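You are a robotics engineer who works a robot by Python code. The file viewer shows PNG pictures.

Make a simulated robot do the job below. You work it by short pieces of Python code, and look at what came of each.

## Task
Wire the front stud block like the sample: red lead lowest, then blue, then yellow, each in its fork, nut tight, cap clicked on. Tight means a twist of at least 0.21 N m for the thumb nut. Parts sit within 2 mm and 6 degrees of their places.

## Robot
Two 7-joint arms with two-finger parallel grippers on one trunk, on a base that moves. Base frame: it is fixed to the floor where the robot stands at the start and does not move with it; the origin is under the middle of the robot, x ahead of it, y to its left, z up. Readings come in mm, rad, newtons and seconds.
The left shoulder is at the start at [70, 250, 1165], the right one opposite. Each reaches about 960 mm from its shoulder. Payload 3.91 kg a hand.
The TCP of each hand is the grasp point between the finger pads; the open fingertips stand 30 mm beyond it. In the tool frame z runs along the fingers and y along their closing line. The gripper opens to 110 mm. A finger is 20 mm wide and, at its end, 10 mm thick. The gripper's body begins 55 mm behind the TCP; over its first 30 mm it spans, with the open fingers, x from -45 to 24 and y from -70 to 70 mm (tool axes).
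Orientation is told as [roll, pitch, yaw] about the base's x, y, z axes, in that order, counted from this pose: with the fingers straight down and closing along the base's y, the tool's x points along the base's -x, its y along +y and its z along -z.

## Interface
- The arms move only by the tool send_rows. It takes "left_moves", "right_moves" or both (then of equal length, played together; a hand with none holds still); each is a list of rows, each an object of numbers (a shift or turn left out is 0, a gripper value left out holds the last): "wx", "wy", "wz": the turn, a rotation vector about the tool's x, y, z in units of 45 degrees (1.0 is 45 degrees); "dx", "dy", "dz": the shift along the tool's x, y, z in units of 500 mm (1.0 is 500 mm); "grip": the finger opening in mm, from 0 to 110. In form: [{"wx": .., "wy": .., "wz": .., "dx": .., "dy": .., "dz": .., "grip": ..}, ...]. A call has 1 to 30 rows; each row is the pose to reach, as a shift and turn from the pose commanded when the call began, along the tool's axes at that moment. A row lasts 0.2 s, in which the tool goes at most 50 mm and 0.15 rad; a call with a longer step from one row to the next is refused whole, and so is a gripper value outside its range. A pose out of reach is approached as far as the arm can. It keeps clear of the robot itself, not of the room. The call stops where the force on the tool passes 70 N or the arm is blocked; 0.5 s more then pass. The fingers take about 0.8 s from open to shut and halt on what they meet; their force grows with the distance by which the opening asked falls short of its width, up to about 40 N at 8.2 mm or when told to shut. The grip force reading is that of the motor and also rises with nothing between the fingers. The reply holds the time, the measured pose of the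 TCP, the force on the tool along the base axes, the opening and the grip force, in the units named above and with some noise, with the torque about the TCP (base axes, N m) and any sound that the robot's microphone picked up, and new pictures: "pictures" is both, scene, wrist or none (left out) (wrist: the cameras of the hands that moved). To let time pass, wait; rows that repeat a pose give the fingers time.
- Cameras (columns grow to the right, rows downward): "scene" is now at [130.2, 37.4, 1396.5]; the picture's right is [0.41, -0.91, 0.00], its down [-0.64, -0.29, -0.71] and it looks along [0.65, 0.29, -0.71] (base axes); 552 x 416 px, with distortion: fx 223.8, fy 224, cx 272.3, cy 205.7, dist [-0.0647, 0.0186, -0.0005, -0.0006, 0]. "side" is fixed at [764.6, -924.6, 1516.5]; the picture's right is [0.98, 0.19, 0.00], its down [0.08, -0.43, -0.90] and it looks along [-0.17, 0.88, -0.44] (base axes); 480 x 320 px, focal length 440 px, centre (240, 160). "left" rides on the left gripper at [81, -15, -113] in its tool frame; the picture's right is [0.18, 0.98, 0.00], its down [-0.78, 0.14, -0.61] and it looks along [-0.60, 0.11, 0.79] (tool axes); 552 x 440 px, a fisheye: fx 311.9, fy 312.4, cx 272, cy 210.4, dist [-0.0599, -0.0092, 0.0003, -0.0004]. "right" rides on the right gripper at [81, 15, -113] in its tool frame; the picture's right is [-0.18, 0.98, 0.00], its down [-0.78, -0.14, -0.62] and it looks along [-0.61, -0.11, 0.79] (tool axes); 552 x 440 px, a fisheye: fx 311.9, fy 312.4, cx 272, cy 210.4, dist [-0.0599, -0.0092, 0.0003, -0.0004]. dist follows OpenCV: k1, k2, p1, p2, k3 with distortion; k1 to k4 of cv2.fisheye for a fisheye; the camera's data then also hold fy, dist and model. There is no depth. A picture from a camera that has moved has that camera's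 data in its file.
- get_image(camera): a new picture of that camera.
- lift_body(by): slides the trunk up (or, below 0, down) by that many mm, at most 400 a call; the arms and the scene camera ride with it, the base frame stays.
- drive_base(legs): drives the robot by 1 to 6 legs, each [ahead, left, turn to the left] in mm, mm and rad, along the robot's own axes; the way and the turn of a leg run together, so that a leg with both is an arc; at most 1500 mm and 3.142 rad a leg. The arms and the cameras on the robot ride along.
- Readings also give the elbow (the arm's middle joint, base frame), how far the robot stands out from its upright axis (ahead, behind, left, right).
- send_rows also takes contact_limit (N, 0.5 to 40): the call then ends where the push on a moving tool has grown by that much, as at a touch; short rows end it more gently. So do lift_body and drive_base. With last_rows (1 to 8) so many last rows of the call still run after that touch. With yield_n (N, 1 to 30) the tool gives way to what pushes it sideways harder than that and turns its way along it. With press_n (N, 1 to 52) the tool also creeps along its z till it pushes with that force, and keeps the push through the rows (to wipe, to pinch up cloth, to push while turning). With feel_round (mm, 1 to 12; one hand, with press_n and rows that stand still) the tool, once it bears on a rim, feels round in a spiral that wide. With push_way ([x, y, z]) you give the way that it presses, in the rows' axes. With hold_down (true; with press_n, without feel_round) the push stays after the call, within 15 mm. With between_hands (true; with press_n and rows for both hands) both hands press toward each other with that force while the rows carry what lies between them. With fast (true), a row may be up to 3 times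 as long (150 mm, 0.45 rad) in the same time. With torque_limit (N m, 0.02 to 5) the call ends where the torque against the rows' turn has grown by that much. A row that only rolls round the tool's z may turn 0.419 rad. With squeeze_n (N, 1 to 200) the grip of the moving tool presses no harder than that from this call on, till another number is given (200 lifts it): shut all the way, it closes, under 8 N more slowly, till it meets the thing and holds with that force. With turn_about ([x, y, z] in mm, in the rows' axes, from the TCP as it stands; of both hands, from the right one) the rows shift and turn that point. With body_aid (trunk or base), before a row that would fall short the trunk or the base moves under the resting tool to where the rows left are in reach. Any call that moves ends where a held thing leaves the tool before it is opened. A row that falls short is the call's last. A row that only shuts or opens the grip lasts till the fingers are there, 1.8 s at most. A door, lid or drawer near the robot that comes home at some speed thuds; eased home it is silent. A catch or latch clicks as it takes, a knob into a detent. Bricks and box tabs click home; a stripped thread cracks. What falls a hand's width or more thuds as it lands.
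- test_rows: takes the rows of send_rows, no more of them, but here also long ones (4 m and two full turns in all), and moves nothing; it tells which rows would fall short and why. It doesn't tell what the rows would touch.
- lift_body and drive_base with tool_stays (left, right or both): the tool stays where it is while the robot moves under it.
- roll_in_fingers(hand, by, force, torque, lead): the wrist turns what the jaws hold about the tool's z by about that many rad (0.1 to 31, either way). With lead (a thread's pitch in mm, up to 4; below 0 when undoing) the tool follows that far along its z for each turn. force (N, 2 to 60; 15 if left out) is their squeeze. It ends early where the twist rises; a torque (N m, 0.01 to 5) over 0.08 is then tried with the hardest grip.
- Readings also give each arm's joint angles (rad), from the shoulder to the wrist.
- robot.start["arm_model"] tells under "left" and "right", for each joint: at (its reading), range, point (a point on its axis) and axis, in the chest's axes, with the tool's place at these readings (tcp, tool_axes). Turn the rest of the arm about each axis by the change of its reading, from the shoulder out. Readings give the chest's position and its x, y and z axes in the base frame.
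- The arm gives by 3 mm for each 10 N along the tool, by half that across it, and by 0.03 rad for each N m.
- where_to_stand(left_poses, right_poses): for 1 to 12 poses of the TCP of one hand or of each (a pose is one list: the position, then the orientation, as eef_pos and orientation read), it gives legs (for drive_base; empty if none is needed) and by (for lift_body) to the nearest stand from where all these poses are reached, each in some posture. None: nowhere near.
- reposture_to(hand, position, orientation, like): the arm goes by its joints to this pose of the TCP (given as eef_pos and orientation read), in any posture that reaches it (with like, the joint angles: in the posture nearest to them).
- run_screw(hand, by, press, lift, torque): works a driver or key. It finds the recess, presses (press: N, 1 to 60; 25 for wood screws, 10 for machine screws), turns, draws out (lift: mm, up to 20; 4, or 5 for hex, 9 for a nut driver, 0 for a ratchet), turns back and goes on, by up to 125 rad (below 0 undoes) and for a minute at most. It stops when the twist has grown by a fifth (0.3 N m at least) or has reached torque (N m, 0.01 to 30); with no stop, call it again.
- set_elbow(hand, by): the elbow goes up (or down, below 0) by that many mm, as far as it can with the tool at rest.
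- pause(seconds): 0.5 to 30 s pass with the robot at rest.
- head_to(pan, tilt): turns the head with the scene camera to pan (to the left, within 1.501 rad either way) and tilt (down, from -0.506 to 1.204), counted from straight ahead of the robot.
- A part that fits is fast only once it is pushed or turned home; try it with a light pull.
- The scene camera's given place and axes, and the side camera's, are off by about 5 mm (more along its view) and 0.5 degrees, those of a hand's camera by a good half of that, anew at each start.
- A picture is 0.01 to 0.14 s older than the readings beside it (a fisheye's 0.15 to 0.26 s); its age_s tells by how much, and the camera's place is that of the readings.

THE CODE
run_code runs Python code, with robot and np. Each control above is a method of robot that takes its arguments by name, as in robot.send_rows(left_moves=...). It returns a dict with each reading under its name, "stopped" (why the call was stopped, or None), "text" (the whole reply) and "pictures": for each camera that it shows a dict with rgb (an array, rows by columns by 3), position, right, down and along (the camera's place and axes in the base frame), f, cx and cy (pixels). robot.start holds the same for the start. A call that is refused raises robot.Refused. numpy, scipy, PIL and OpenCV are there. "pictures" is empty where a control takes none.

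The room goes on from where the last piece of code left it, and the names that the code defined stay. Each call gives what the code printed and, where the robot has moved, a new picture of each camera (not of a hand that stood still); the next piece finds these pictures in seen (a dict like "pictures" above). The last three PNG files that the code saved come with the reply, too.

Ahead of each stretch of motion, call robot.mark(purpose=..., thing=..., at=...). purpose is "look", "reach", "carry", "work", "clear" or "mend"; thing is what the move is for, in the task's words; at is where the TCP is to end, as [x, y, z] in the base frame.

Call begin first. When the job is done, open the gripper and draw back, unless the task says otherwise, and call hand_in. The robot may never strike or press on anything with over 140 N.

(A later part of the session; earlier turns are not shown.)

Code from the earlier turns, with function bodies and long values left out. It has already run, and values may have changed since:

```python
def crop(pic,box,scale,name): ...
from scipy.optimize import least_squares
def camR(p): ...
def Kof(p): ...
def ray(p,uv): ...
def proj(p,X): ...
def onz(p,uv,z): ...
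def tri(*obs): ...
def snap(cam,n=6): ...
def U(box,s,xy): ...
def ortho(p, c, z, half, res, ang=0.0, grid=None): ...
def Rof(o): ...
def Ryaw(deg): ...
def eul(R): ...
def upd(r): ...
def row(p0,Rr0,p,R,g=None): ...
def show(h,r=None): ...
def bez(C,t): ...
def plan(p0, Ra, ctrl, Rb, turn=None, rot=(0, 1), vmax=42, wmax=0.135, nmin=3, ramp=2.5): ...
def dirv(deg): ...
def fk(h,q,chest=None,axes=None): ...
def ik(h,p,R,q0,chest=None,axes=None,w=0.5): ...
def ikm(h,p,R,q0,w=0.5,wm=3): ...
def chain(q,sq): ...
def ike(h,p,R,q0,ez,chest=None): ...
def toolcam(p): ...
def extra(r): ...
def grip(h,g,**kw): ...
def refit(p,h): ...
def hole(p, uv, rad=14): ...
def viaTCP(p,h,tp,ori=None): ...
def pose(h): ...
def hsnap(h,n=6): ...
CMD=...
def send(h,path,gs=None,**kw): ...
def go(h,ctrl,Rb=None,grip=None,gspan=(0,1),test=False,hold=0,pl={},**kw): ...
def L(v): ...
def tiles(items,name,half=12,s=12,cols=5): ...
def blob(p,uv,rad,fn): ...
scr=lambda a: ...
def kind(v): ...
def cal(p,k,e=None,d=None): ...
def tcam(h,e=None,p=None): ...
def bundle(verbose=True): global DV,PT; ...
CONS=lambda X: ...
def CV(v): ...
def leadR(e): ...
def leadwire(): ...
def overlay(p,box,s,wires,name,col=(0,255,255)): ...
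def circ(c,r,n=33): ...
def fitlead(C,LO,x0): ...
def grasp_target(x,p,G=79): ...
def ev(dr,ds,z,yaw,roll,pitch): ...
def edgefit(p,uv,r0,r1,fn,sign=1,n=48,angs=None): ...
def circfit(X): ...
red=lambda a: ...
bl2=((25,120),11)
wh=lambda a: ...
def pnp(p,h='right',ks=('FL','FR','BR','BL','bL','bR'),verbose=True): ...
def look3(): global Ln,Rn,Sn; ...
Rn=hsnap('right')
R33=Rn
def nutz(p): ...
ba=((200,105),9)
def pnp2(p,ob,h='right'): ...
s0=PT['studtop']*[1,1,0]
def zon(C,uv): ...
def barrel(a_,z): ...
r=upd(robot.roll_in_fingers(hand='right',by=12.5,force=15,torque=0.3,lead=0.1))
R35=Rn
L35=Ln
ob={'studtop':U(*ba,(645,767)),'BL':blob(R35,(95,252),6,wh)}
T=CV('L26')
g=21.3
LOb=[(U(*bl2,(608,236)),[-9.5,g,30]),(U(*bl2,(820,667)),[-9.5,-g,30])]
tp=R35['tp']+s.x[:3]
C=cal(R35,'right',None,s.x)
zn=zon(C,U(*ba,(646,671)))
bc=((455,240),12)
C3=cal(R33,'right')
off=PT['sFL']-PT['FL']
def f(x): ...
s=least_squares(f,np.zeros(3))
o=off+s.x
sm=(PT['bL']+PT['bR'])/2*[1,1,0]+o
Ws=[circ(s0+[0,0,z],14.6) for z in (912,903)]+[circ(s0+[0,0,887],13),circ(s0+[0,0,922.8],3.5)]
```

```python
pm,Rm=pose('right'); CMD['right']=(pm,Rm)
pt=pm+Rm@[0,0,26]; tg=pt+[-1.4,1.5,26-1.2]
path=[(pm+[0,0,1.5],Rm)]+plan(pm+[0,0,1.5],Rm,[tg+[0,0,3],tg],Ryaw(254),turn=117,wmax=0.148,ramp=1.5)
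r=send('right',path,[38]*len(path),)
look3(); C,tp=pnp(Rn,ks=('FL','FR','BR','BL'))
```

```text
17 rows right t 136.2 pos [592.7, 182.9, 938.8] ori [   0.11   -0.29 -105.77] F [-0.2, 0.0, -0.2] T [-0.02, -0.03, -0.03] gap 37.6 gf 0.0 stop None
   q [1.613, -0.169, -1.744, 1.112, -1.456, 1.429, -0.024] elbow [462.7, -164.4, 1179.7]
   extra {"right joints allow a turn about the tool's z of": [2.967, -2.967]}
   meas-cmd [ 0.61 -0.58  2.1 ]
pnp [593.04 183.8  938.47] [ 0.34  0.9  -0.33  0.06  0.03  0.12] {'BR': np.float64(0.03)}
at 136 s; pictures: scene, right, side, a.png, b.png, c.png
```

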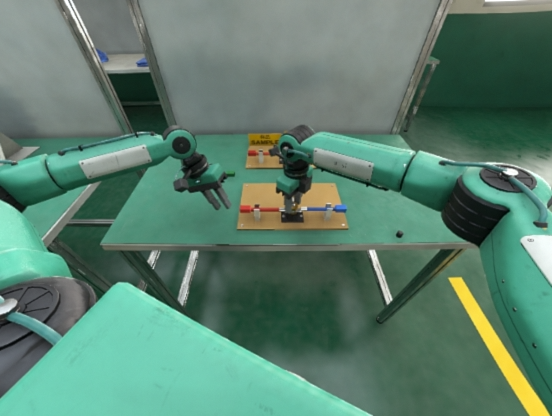

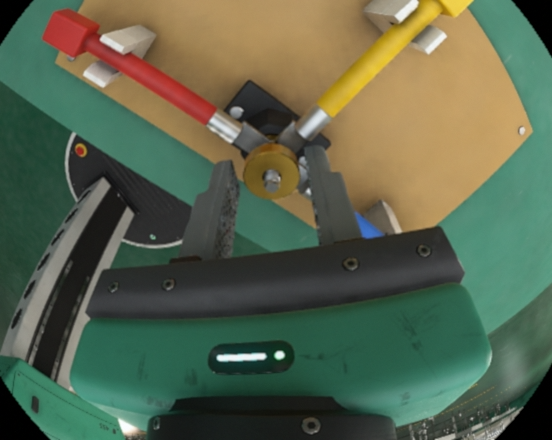

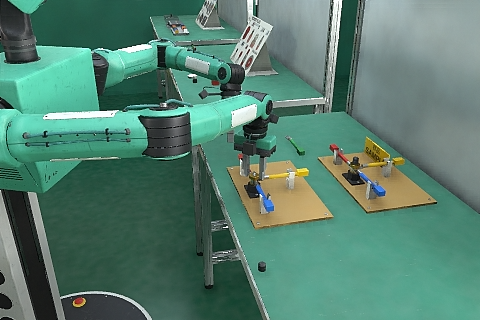

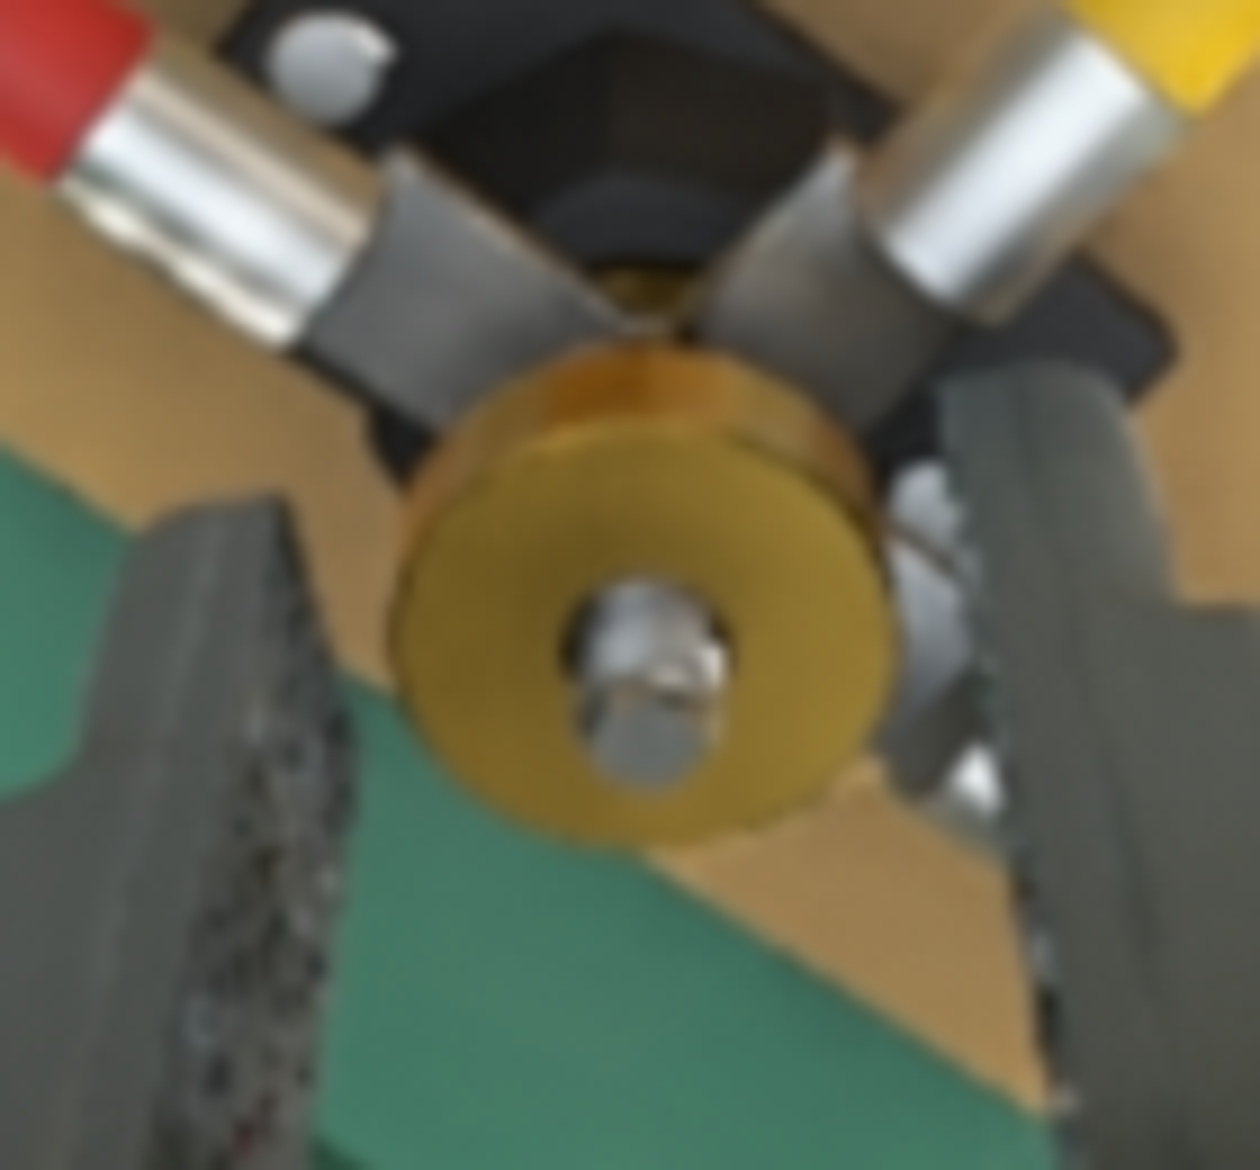

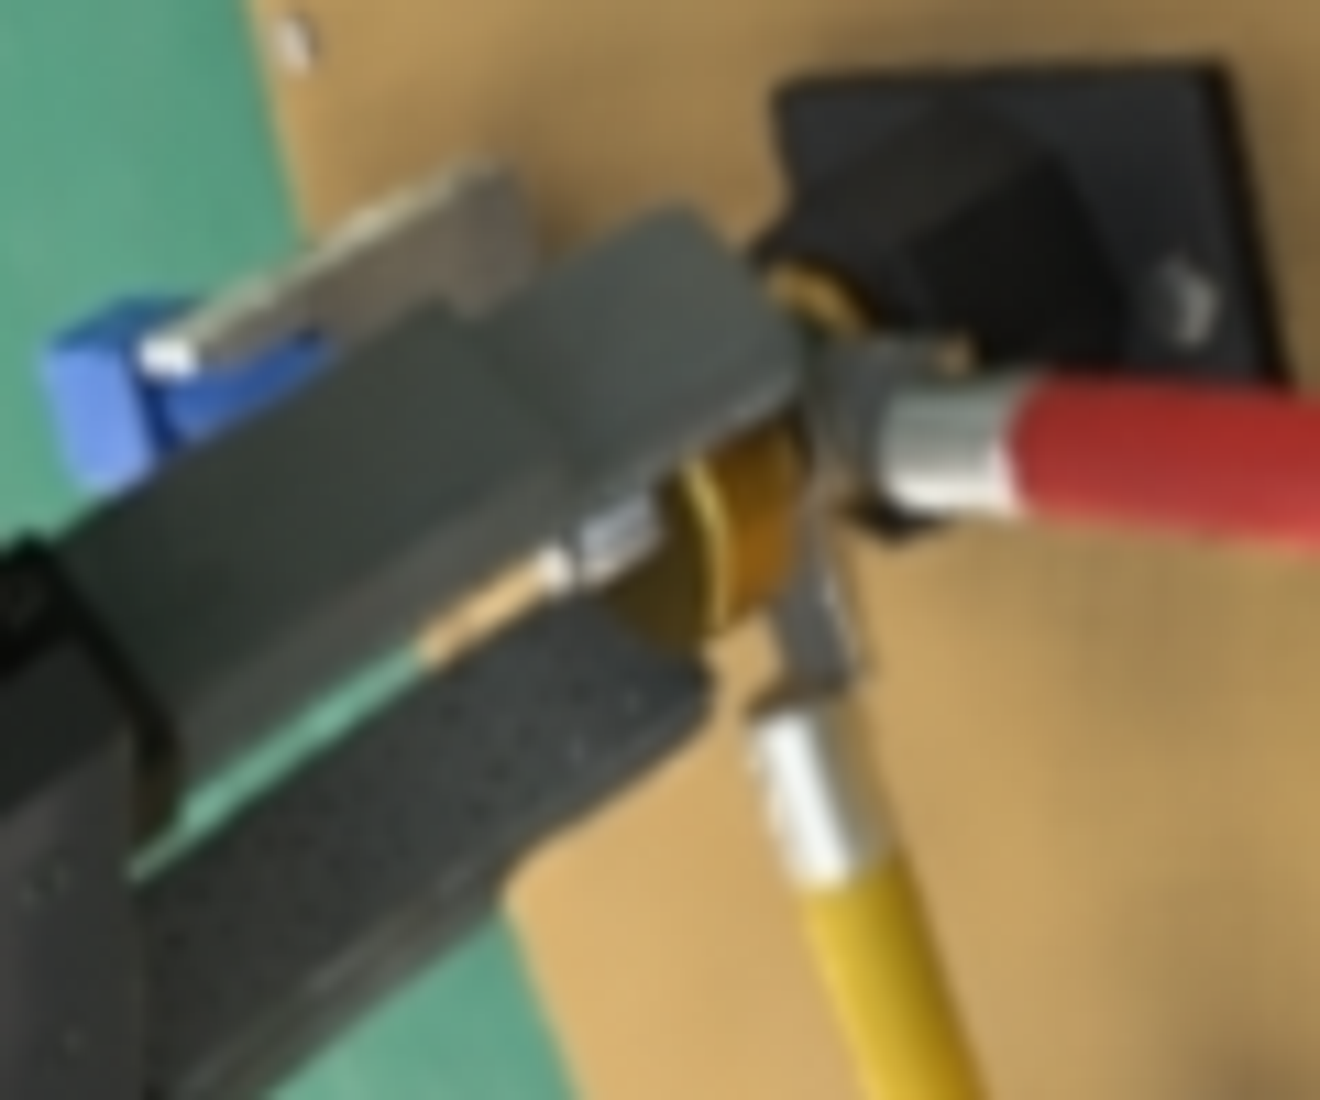

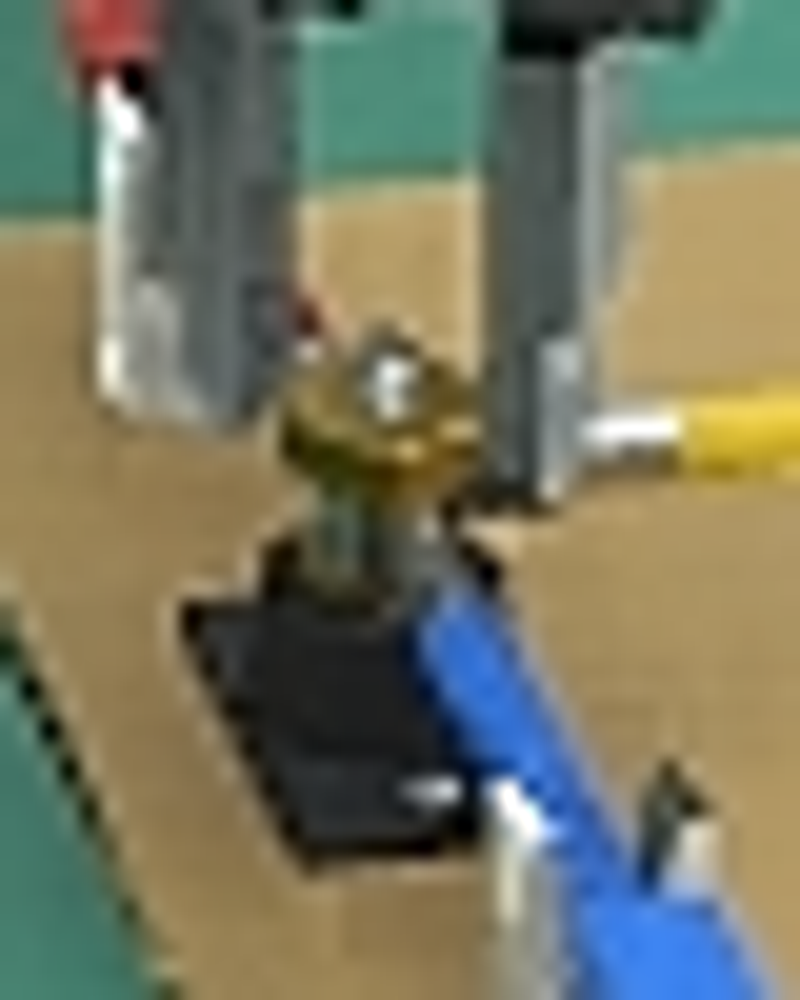

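```python
R36=Rn; L36=Ln; g=18.8
ob={'studtop':U(*ba,(646,738)),'bL':U(*ba,(328,66)),'BR':blob(R36,(521.5,130.5),7,wh)}
C,tp=pnp2(R36,ob)
T['rgb']=L36['rgb']
Ws=[tp+np.array([[-10,y,10],[-10,y,30],[10,y,30],[10,y,10]])@R36['tR'].T for y in (-g,g)]+barrel(24.45,896.5)
overlay(T,(25,120,145,220),11,Ws,'a.png')
Ts=CV('sd0'); Ts['rgb']=Sn['rgb']; overlay(Ts,(235,155,275,205),20,Ws+[circ(s0+[0,0,912],14.6)],'b.png')
print(R36['tR'].T@(s0+[0,0,912]-tp))
```

```text
pnp [594.32 183.75 937.48] [ 1.62  0.85 -1.32  0.07 -0.   -2.28] {'studtop': 0.1, 'bL': 0.3, 'BR': 0.3}
[-1.77  0.03 25.49]
at 136 s; pictures: a.png, b.png
```

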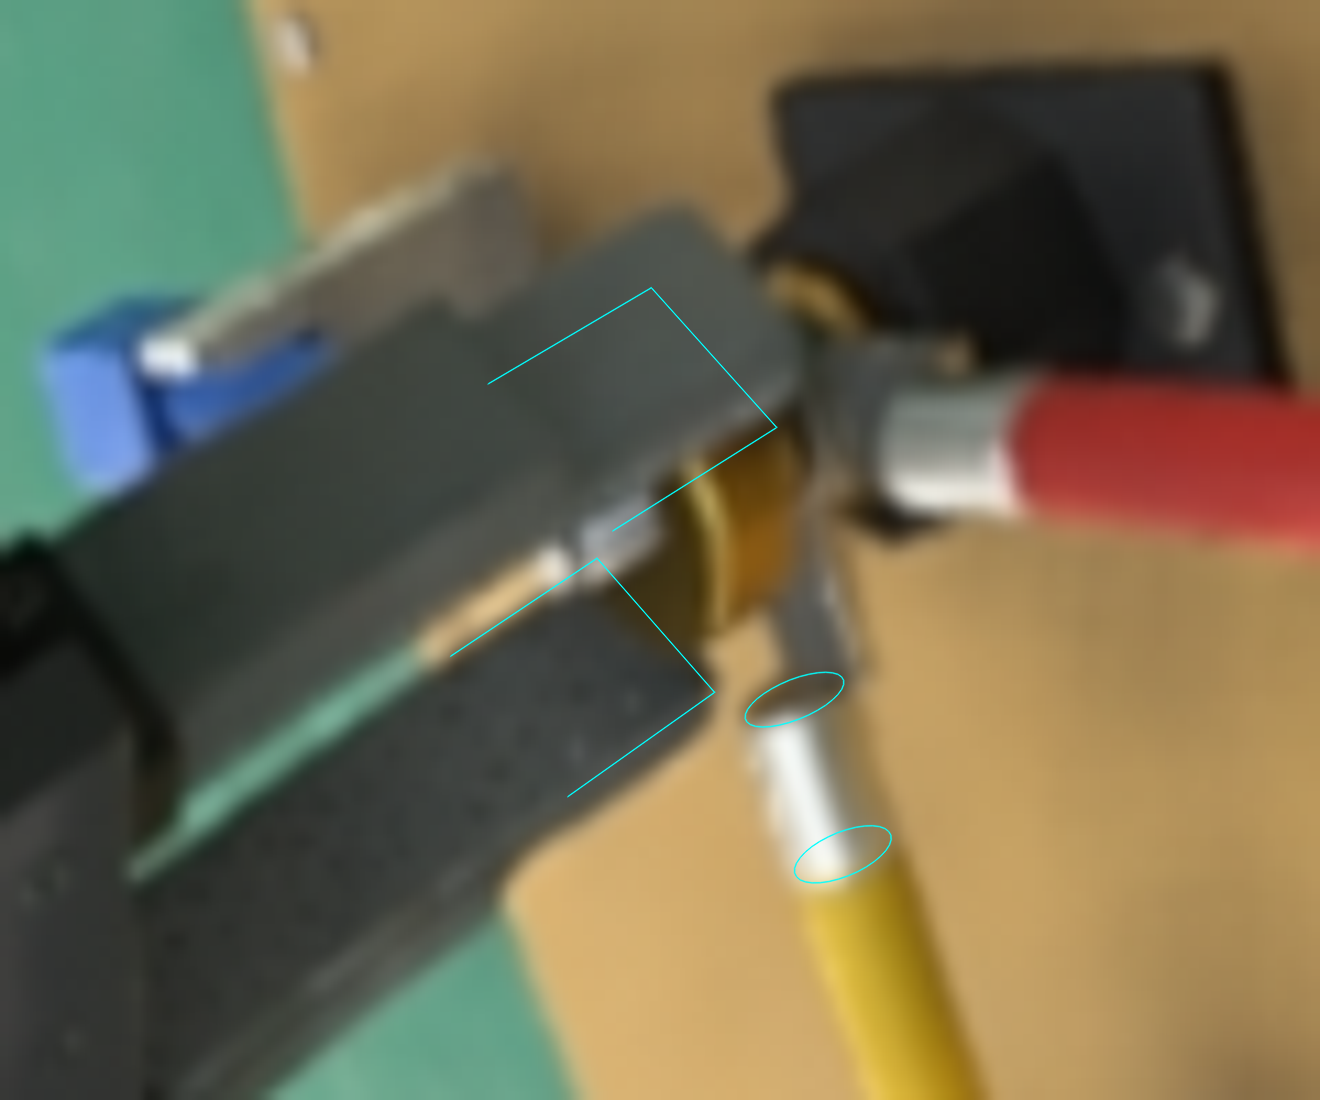

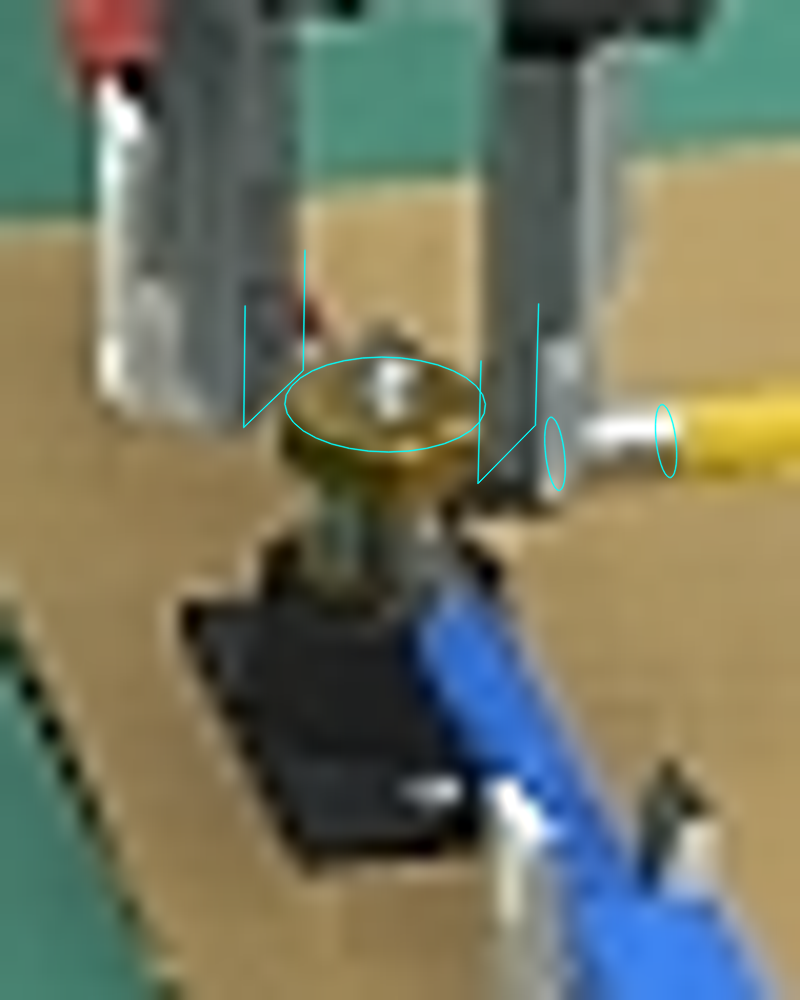

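```python
p0,Ra=CMD['right']; p1=p0+Ra@[-0.5,0,1.8]
r=send('right',[(p1,Ra),(p1,Ra)],[34,0],squeeze_n=20)
angs=np.cumsum([0.02,0.03,0.04,0.05,0.06,0.08,0.1]+[0.12]*11+[0.05]); print(angs[-1])
r=upd(robot.send_rows(right_moves=[dict(wz=float(a*4/np.pi),dz=float(a*1.25/2/np.pi/500)) for a in angs],torque_limit=0.2)); show('right',r); extra(r)
look3()
```

```text
2 rows right t 137.0 pos [593.4, 182.7, 935.6] ori [   0.11   -0.29 -105.65] F [1.3, 1.7, 0.6] T [0.02, -0.05, 0.01] gap 29.0 gf 17.7 stop None
   q [1.611, -0.169, -1.745, 1.11, -1.457, 1.428, -0.028] elbow [462.7, -164.4, 1179.7]
   extra {"right joints allow a turn about the tool's z of": [2.967, -2.967]}
   meas-cmd [ 1.45 -0.3   0.7 ]
1.7500000000000007
right t 141.2 pos [594.1, 180.9, 934.7] ori [  0.29   0.34 153.9 ] F [2.7, -2.9, 2.8] T [-0.01, -0.1, 0.03] gap 29.0 gf 18.1 stop None
   q [1.642, -0.176, -1.796, 1.11, -1.407, 1.393, 1.719] elbow [461.1, -158.7, 1190.7]
   extra {"right joints allow a turn about the tool's z of": [1.222, -4.712]}
at 141 s; pictures: scene, right, side, a.png, b.png, c.png
```

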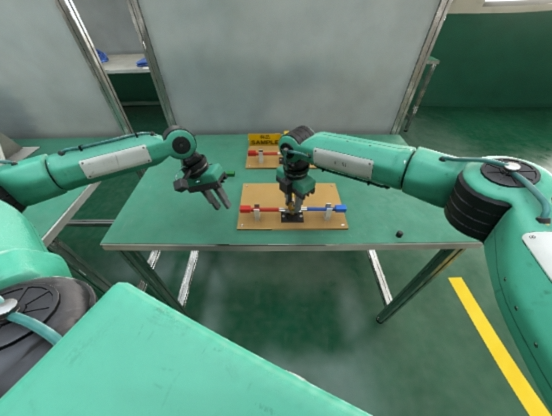

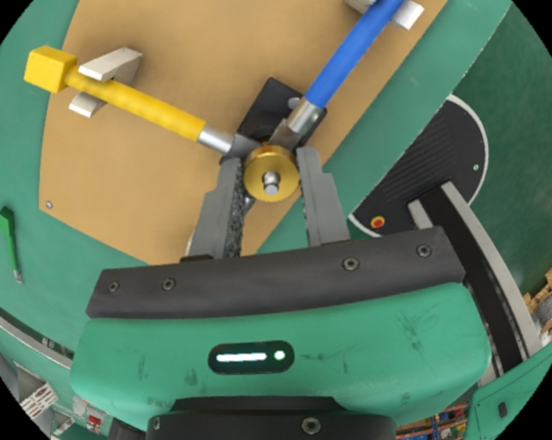

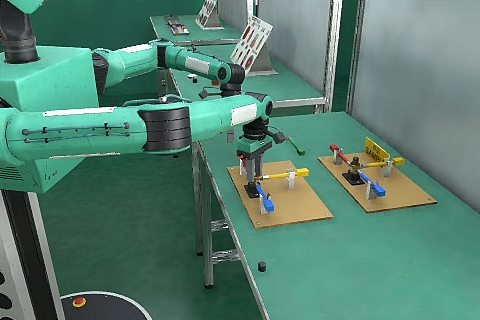

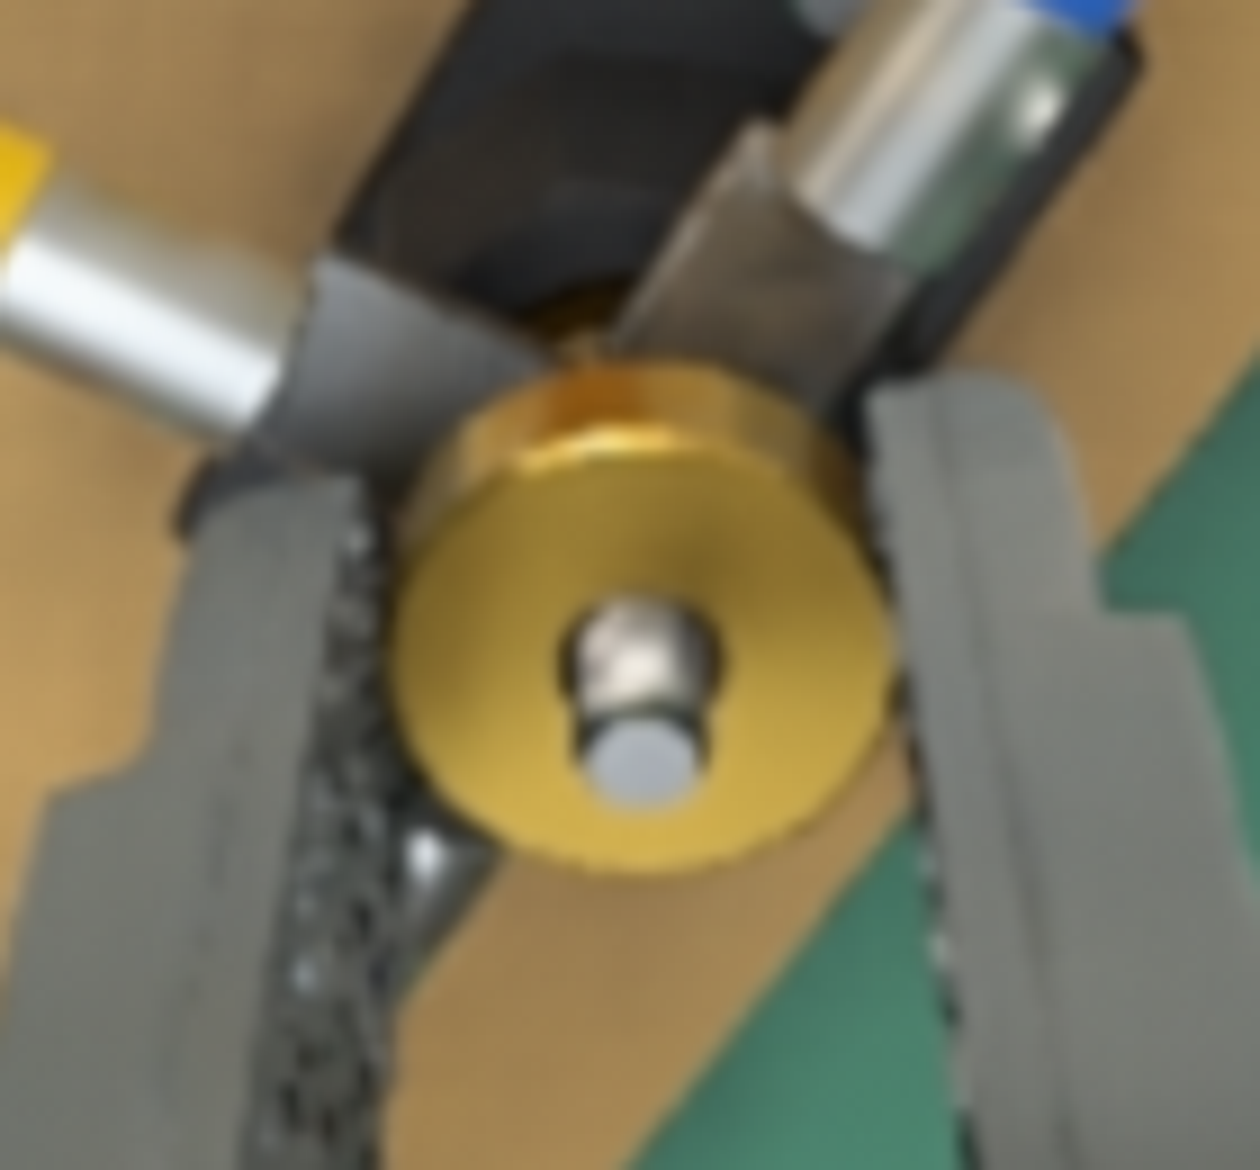

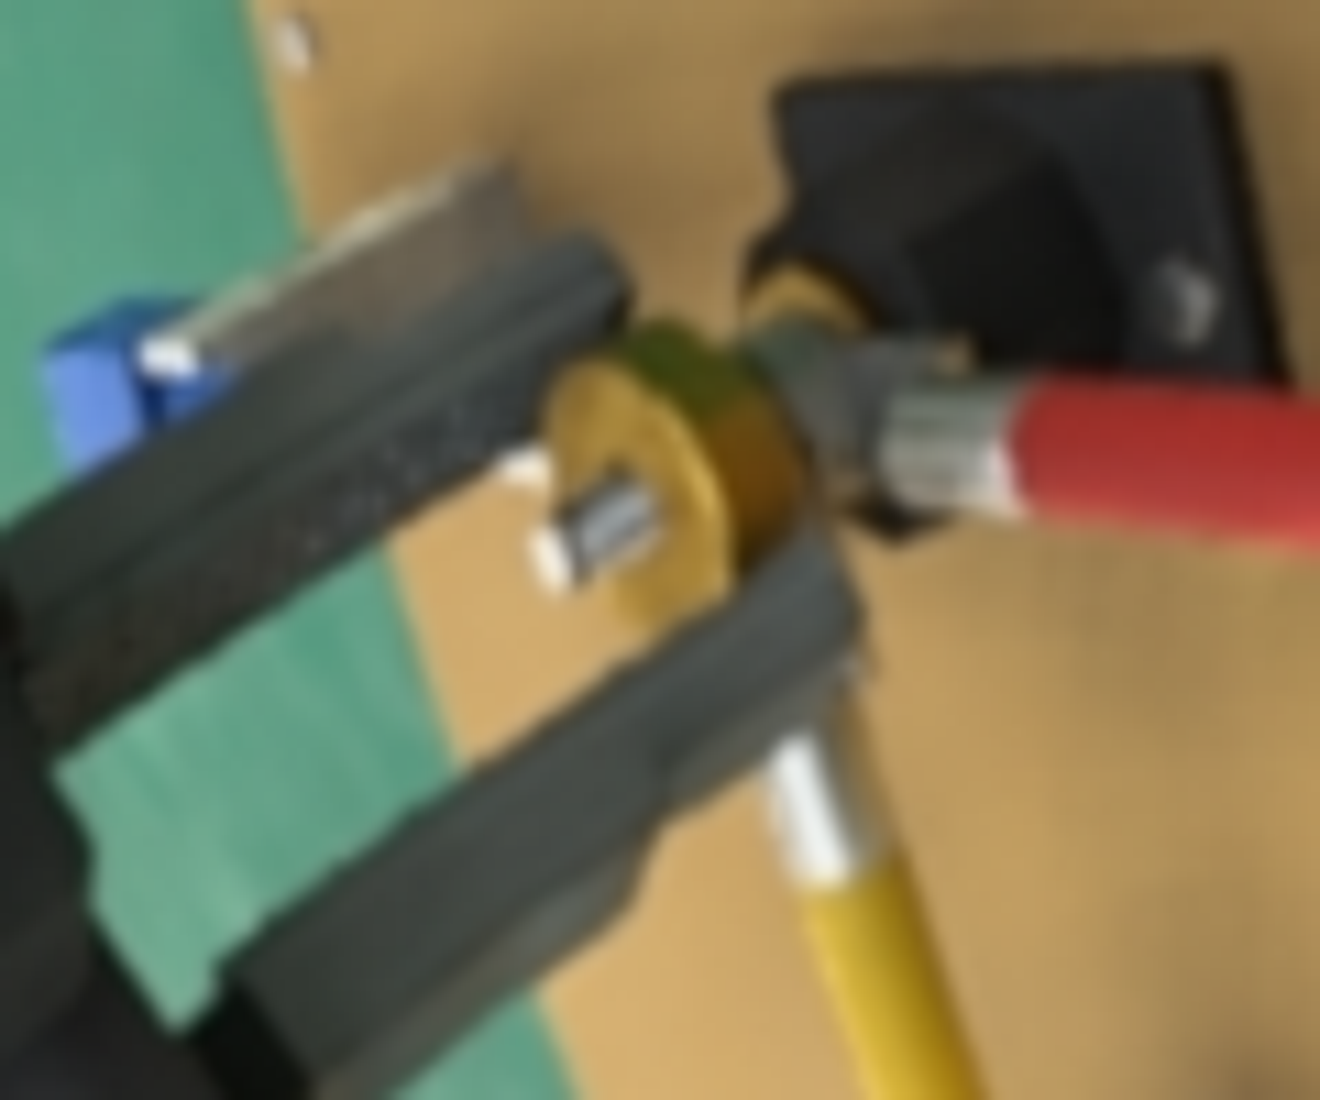

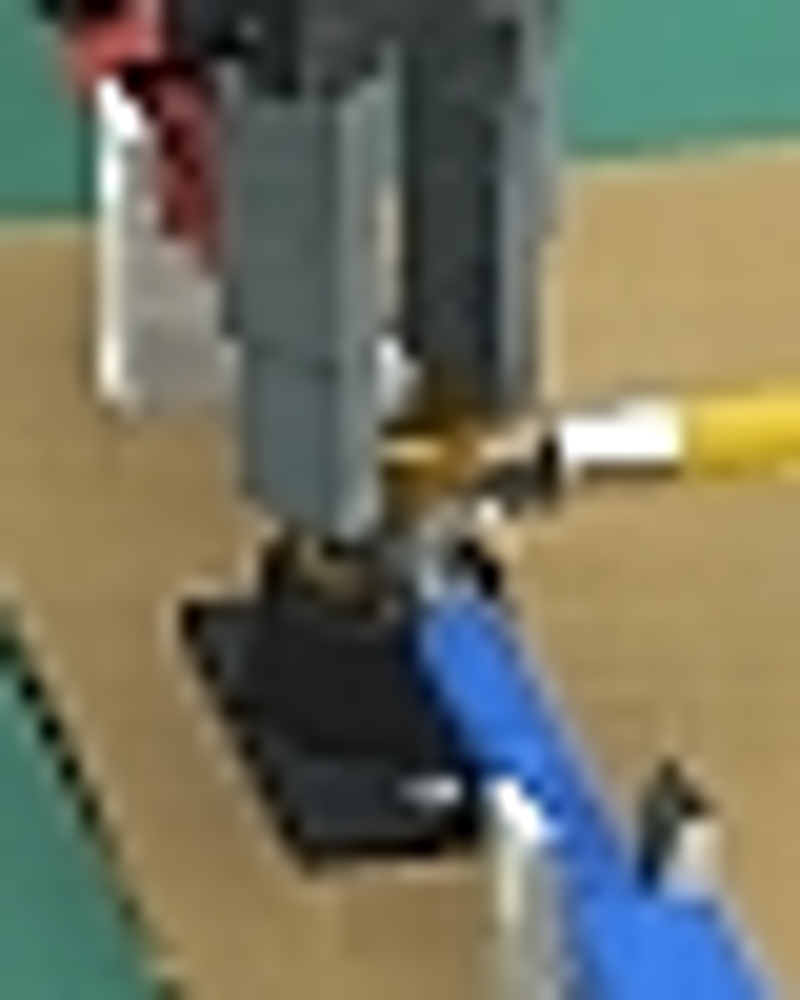

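```python
pA=p1+[0.35,-0.3,0]; A=1.75
CMD['right']=(p1-[0,0,A*1.25/2/np.pi],Ryaw(254-np.degrees(A)))
def windback(sq=20):
    y0=np.degrees(eul(CMD['right'][1])[2])%360
    n=max(3,int(np.ceil(np.radians(254-y0)/0.26))); u=(1-np.cos(np.pi*np.arange(1,n+1)/n))/2
    path=[(pA,Ryaw(y0))]*2+[(pA,Ryaw(y0+(254-y0)*x)) for x in u]+[(pA,Ryaw(254))]
    return send('right',path,[37]*(n+2)+[0],squeeze_n=sq)
angs=np.cumsum([0.05,0.1]+[0.14]*11+[0.06])
def stroke(lim=0.15):
    return send('right',[(pA-[0,0,a*1.25/2/np.pi],Ryaw(254-np.degrees(a))) for a in angs],torque_limit=lim)
for i in range(4):
    r=windback()
    if r['stopped']: break
    r=stroke()
    if r['stopped'] or abs(r['right_ft_torque'][2])>0.08: break
print(i); look3()
```

```text
10 rows right t 145.3 pos [592.1, 181.3, 935.9] ori [   0.23    0.   -105.77] F [2.3, 0.7, 0.1] T [0.03, 0.0, 0.03] gap 26.9 gf 19.4 stop None
   q [1.606, -0.166, -1.737, 1.117, -1.473, 1.429, -0.023] elbow [460.3, -163.1, 1179.0]
   extra {"right joints allow a turn about the tool's z of": [2.967, -2.967]}
   meas-cmd [-0.2 -1.4  1. ]
14 rows right t 148.6 pos [593.7, 182.3, 935.0] ori [  0.23   0.29 153.9 ] F [3.3, -2.3, 1.5] T [0.09, -0.04, 0.0] gap 27.3 gf 19.2 stop None
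   q [1.634, -0.173, -1.782, 1.114, -1.422, 1.401, 1.724] elbow [457.6, -163.1, 1188.8]
   extra {"right joints allow a turn about the tool's z of": [1.222, -4.712]}
   meas-cmd [ 1.4  -0.4   0.44]
10 rows right t 152.8 pos [593.8, 182.7, 934.5] ori [   0.     -0.29 -105.71] F [0.5, 2.5, 0.4] T [0.03, -0.05, -0.02] gap 28.6 gf 19.3 stop None
   q [1.599, -0.166, -1.728, 1.11, -1.477, 1.44, -0.024] elbow [458.3, -163.9, 1174.1]
   extra {"right joints allow a turn about the tool's z of": [2.967, -2.967]}
   meas-cmd [ 1.5  0.  -0.4]
14 rows right t 155.8 pos [593.5, 182.3, 934.1] ori [  0.17  -0.06 153.95] F [-2.3, -0.9, 0.6] T [0.07, -0.04, 0.03] gap 27.1 gf 18.8 stop None
   q [1.625, -0.171, -1.77, 1.11, -1.433, 1.41, 1.719] elbow [462.6, -163.8, 1182.6]
   extra {"right joints allow a turn about the tool's z of": [1.222, -4.712]}
   meas-cmd [ 1.2  -0.4  -0.46]
10 rows right t 159.0 pos [593.7, 182.2, 934.3] ori [  -0.11   -0.17 -105.77] F [-1.4, -1.7, -0.8] T [-0.03, 0.02, 0.0] gap 28.4 gf 18.2 stop None
   q [1.592, -0.166, -1.719, 1.11, -1.485, 1.445, -0.026] elbow [461.5, -164.0, 1172.2]
   extra {"right joints allow a turn about the tool's z of": [2.967, -2.967]}
   meas-cmd [ 1.4 -0.5 -0.6]
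14 rows right t 162.3 pos [592.8, 182.1, 934.5] ori [  0.17   0.06 153.78] F [1.8, -1.3, 1.9] T [0.04, -0.12, 0.03] gap 27.1 gf 19.2 stop None
   q [1.628, -0.171, -1.777, 1.11, -1.426, 1.405, 1.721] elbow [460.4, -163.2, 1186.3]
   extra {"right joints allow a turn about the tool's z of": [1.222, -4.712]}
   meas-cmd [ 0.5  -0.6  -0.06]
10 rows right t 165.6 pos [593.6, 181.7, 933.9] ori [   0.11   -0.34 -106.05] F [-2.8, 0.3, 0.1] T [0.03, -0.02, -0.07] gap 28.3 gf 19.3 stop None
   q [1.595, -0.168, -1.726, 1.108, -1.48, 1.442, -0.024] elbow [461.0, -165.5, 1172.1]
   extra {"right joints allow a turn about the tool's z of": [2.967, -2.967]}
   meas-cmd [ 1.3 -1.  -1. ]
14 rows right t 168.7 pos [594.1, 181.3, 933.9] ori [  0.29   0.11 153.95] F [2.6, -1.7, 0.0] T [0.06, -0.03, 0.02] gap 27.4 gf 19.1 stop None
   q [1.621, -0.171, -1.766, 1.11, -1.438, 1.414, 1.721] elbow [460.5, -164.3, 1185.9]
   extra {"right joints allow a turn about the tool's z of": [1.222, -4.712]}
   meas-cmd [ 1.8  -1.4  -0.66]
3
at 169 s; pictures: scene, side, a.png, b.png, c.png
```

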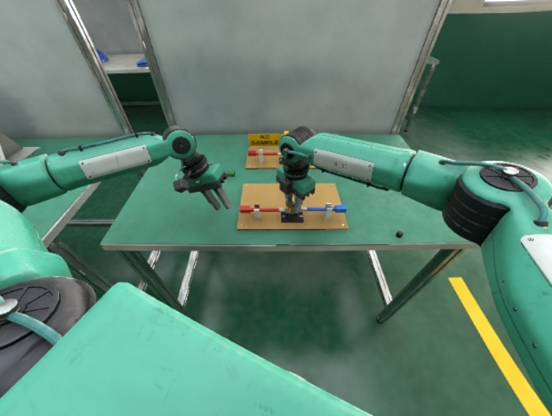

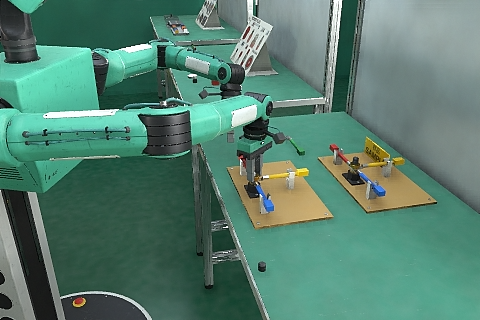

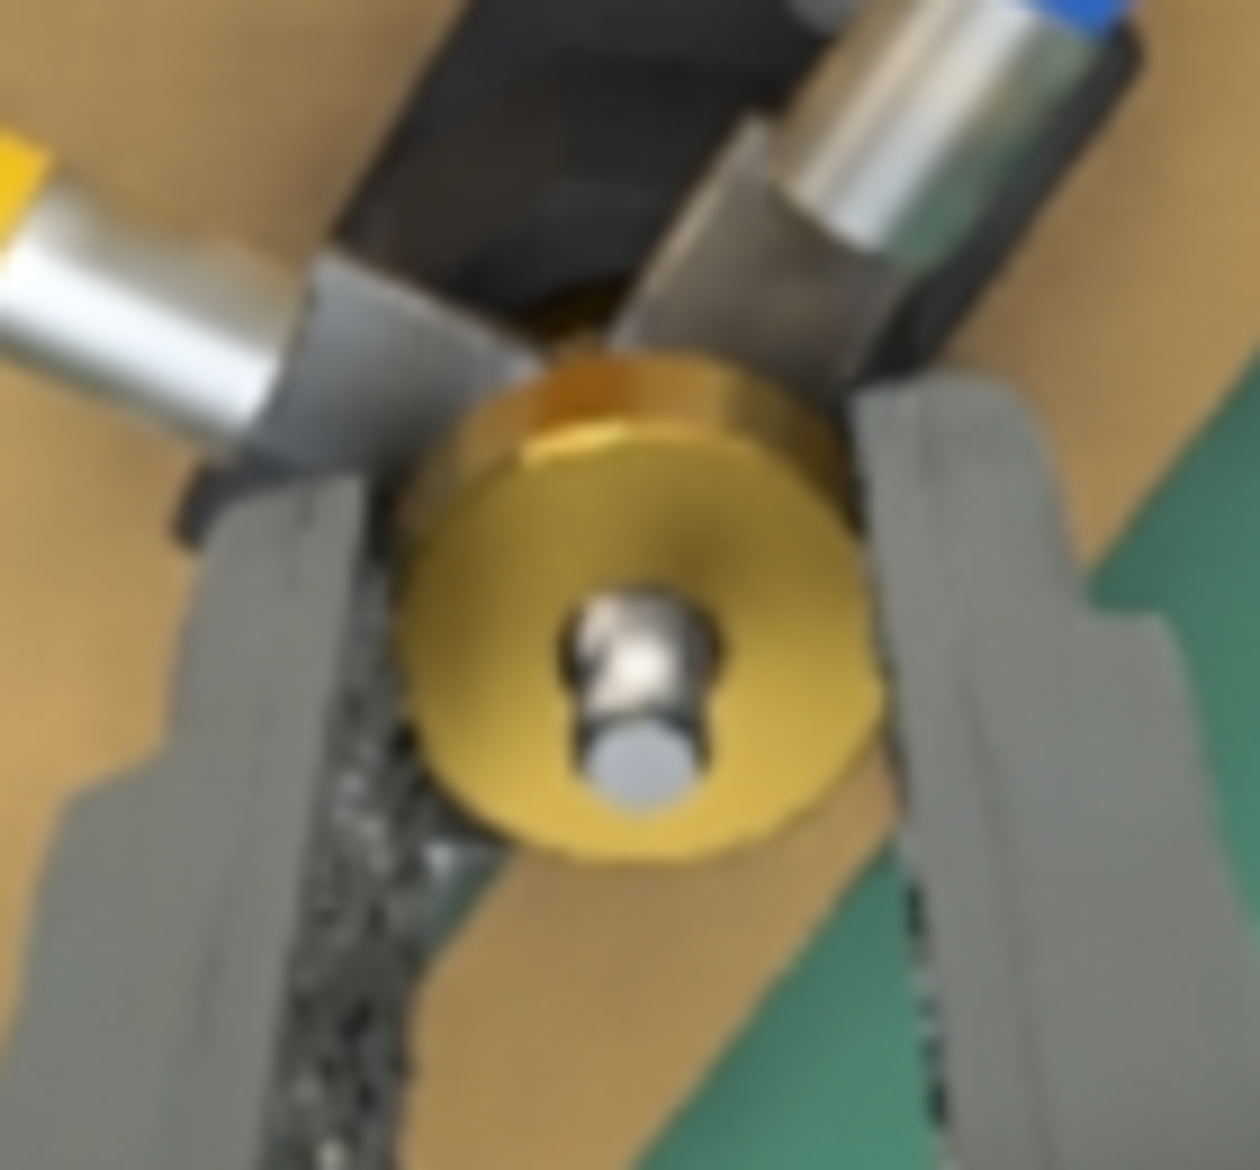

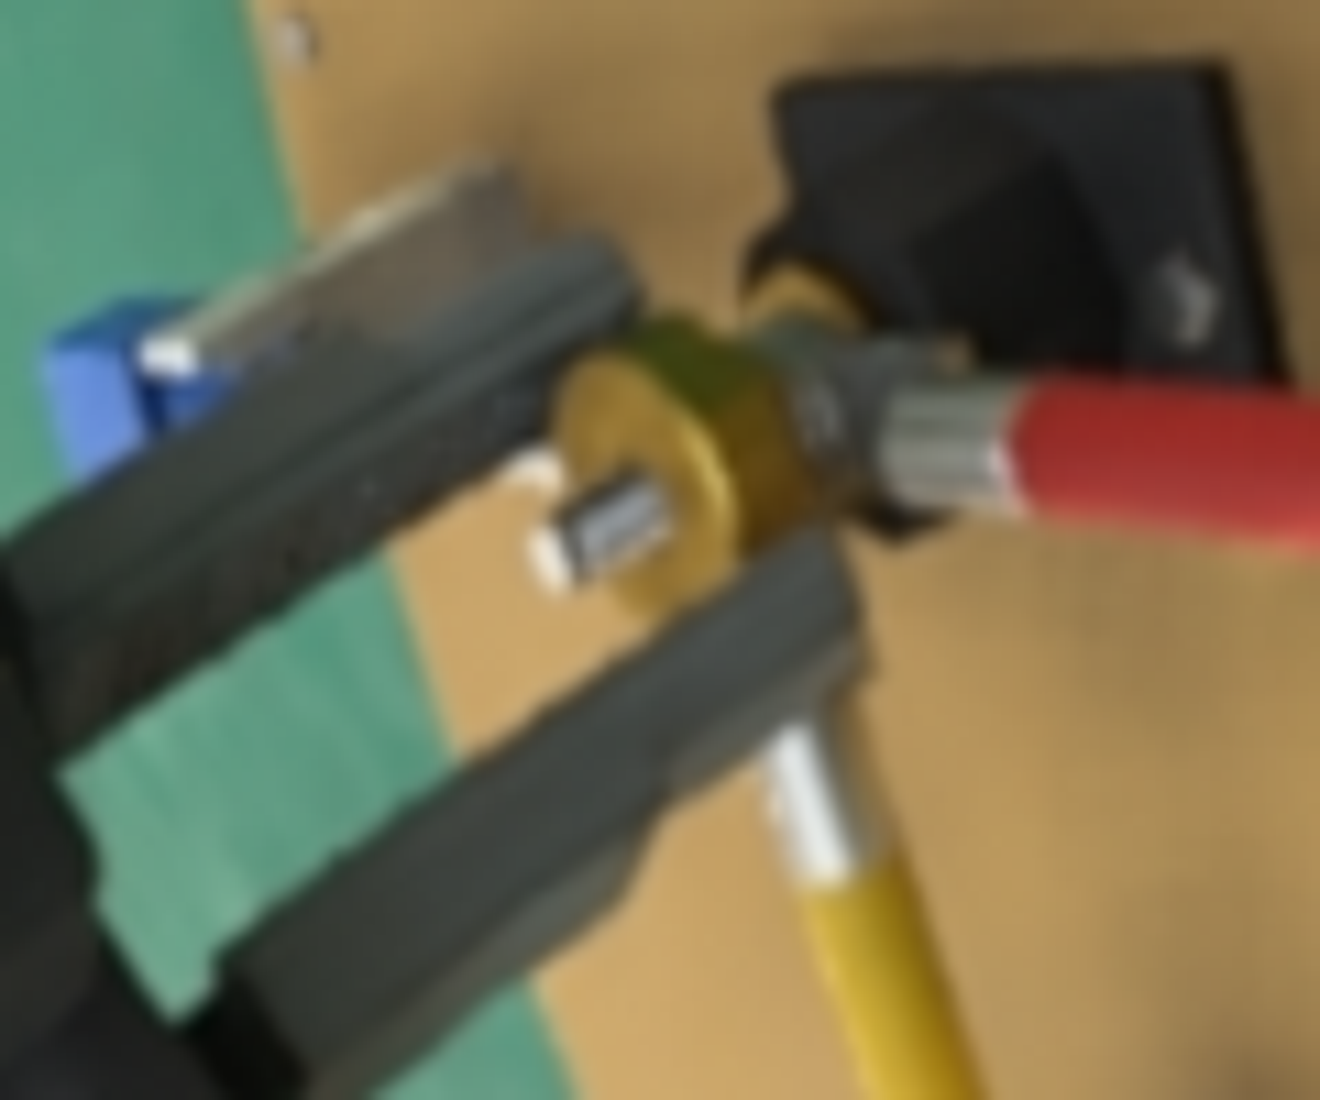

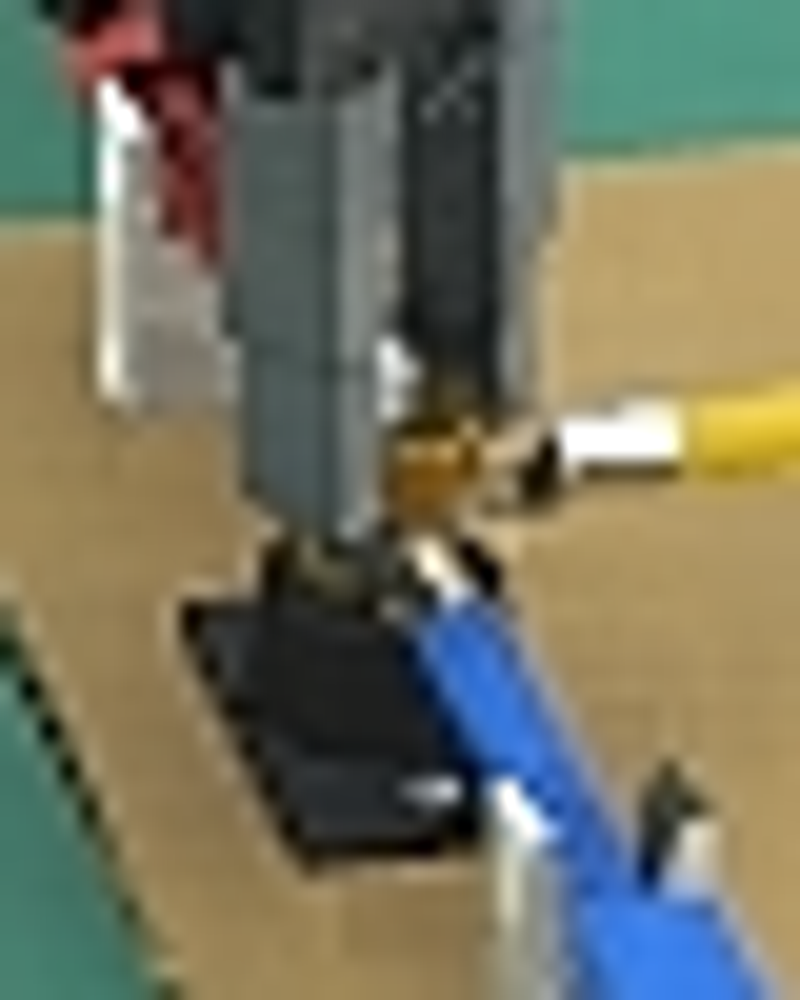

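```python
for i in range(4):
    r=windback()
    if r['stopped']: break
    r=stroke()
    if r['stopped'] or abs(r['right_ft_torque'][2])>0.08: break
print(i); look3()
```

```text
10 rows right t 172.3 pos [593.6, 181.6, 933.9] ori [  -0.11   -0.46 -105.83] F [-1.1, -1.8, 0.1] T [-0.04, 0.03, -0.06] gap 28.8 gf 19.4 stop None
   q [1.59, -0.168, -1.719, 1.105, -1.487, 1.449, -0.028] elbow [462.8, -164.0, 1171.0]
   extra {"right joints allow a turn about the tool's z of": [2.967, -2.967]}
   meas-cmd [ 1.3 -1.1 -1. ]
14 rows right t 174.0 pos [593.4, 181.5, 933.8] ori [   0.23   -0.29 -137.17] F [0.9, -1.9, 0.1] T [0.02, -0.03, -0.14] gap 27.4 gf 17.7 stop stopped in row 6 (right hand): the torque grew by the amount asked; the commanded pose is now the measured one
   q [1.597, -0.168, -1.73, 1.112, -1.478, 1.44, 0.522] elbow [460.3, -164.3, 1177.8]
   extra {"right joints allow a turn about the tool's z of": [2.443, -3.491], 'stopped in row 6 (right hand)': 'the torque grew by the amount asked; the commanded pose is now the measured one'}
   meas-cmd [0. 0. 0.]
0
at 174 s; pictures: scene, right, side, a.png, b.png, c.png
```

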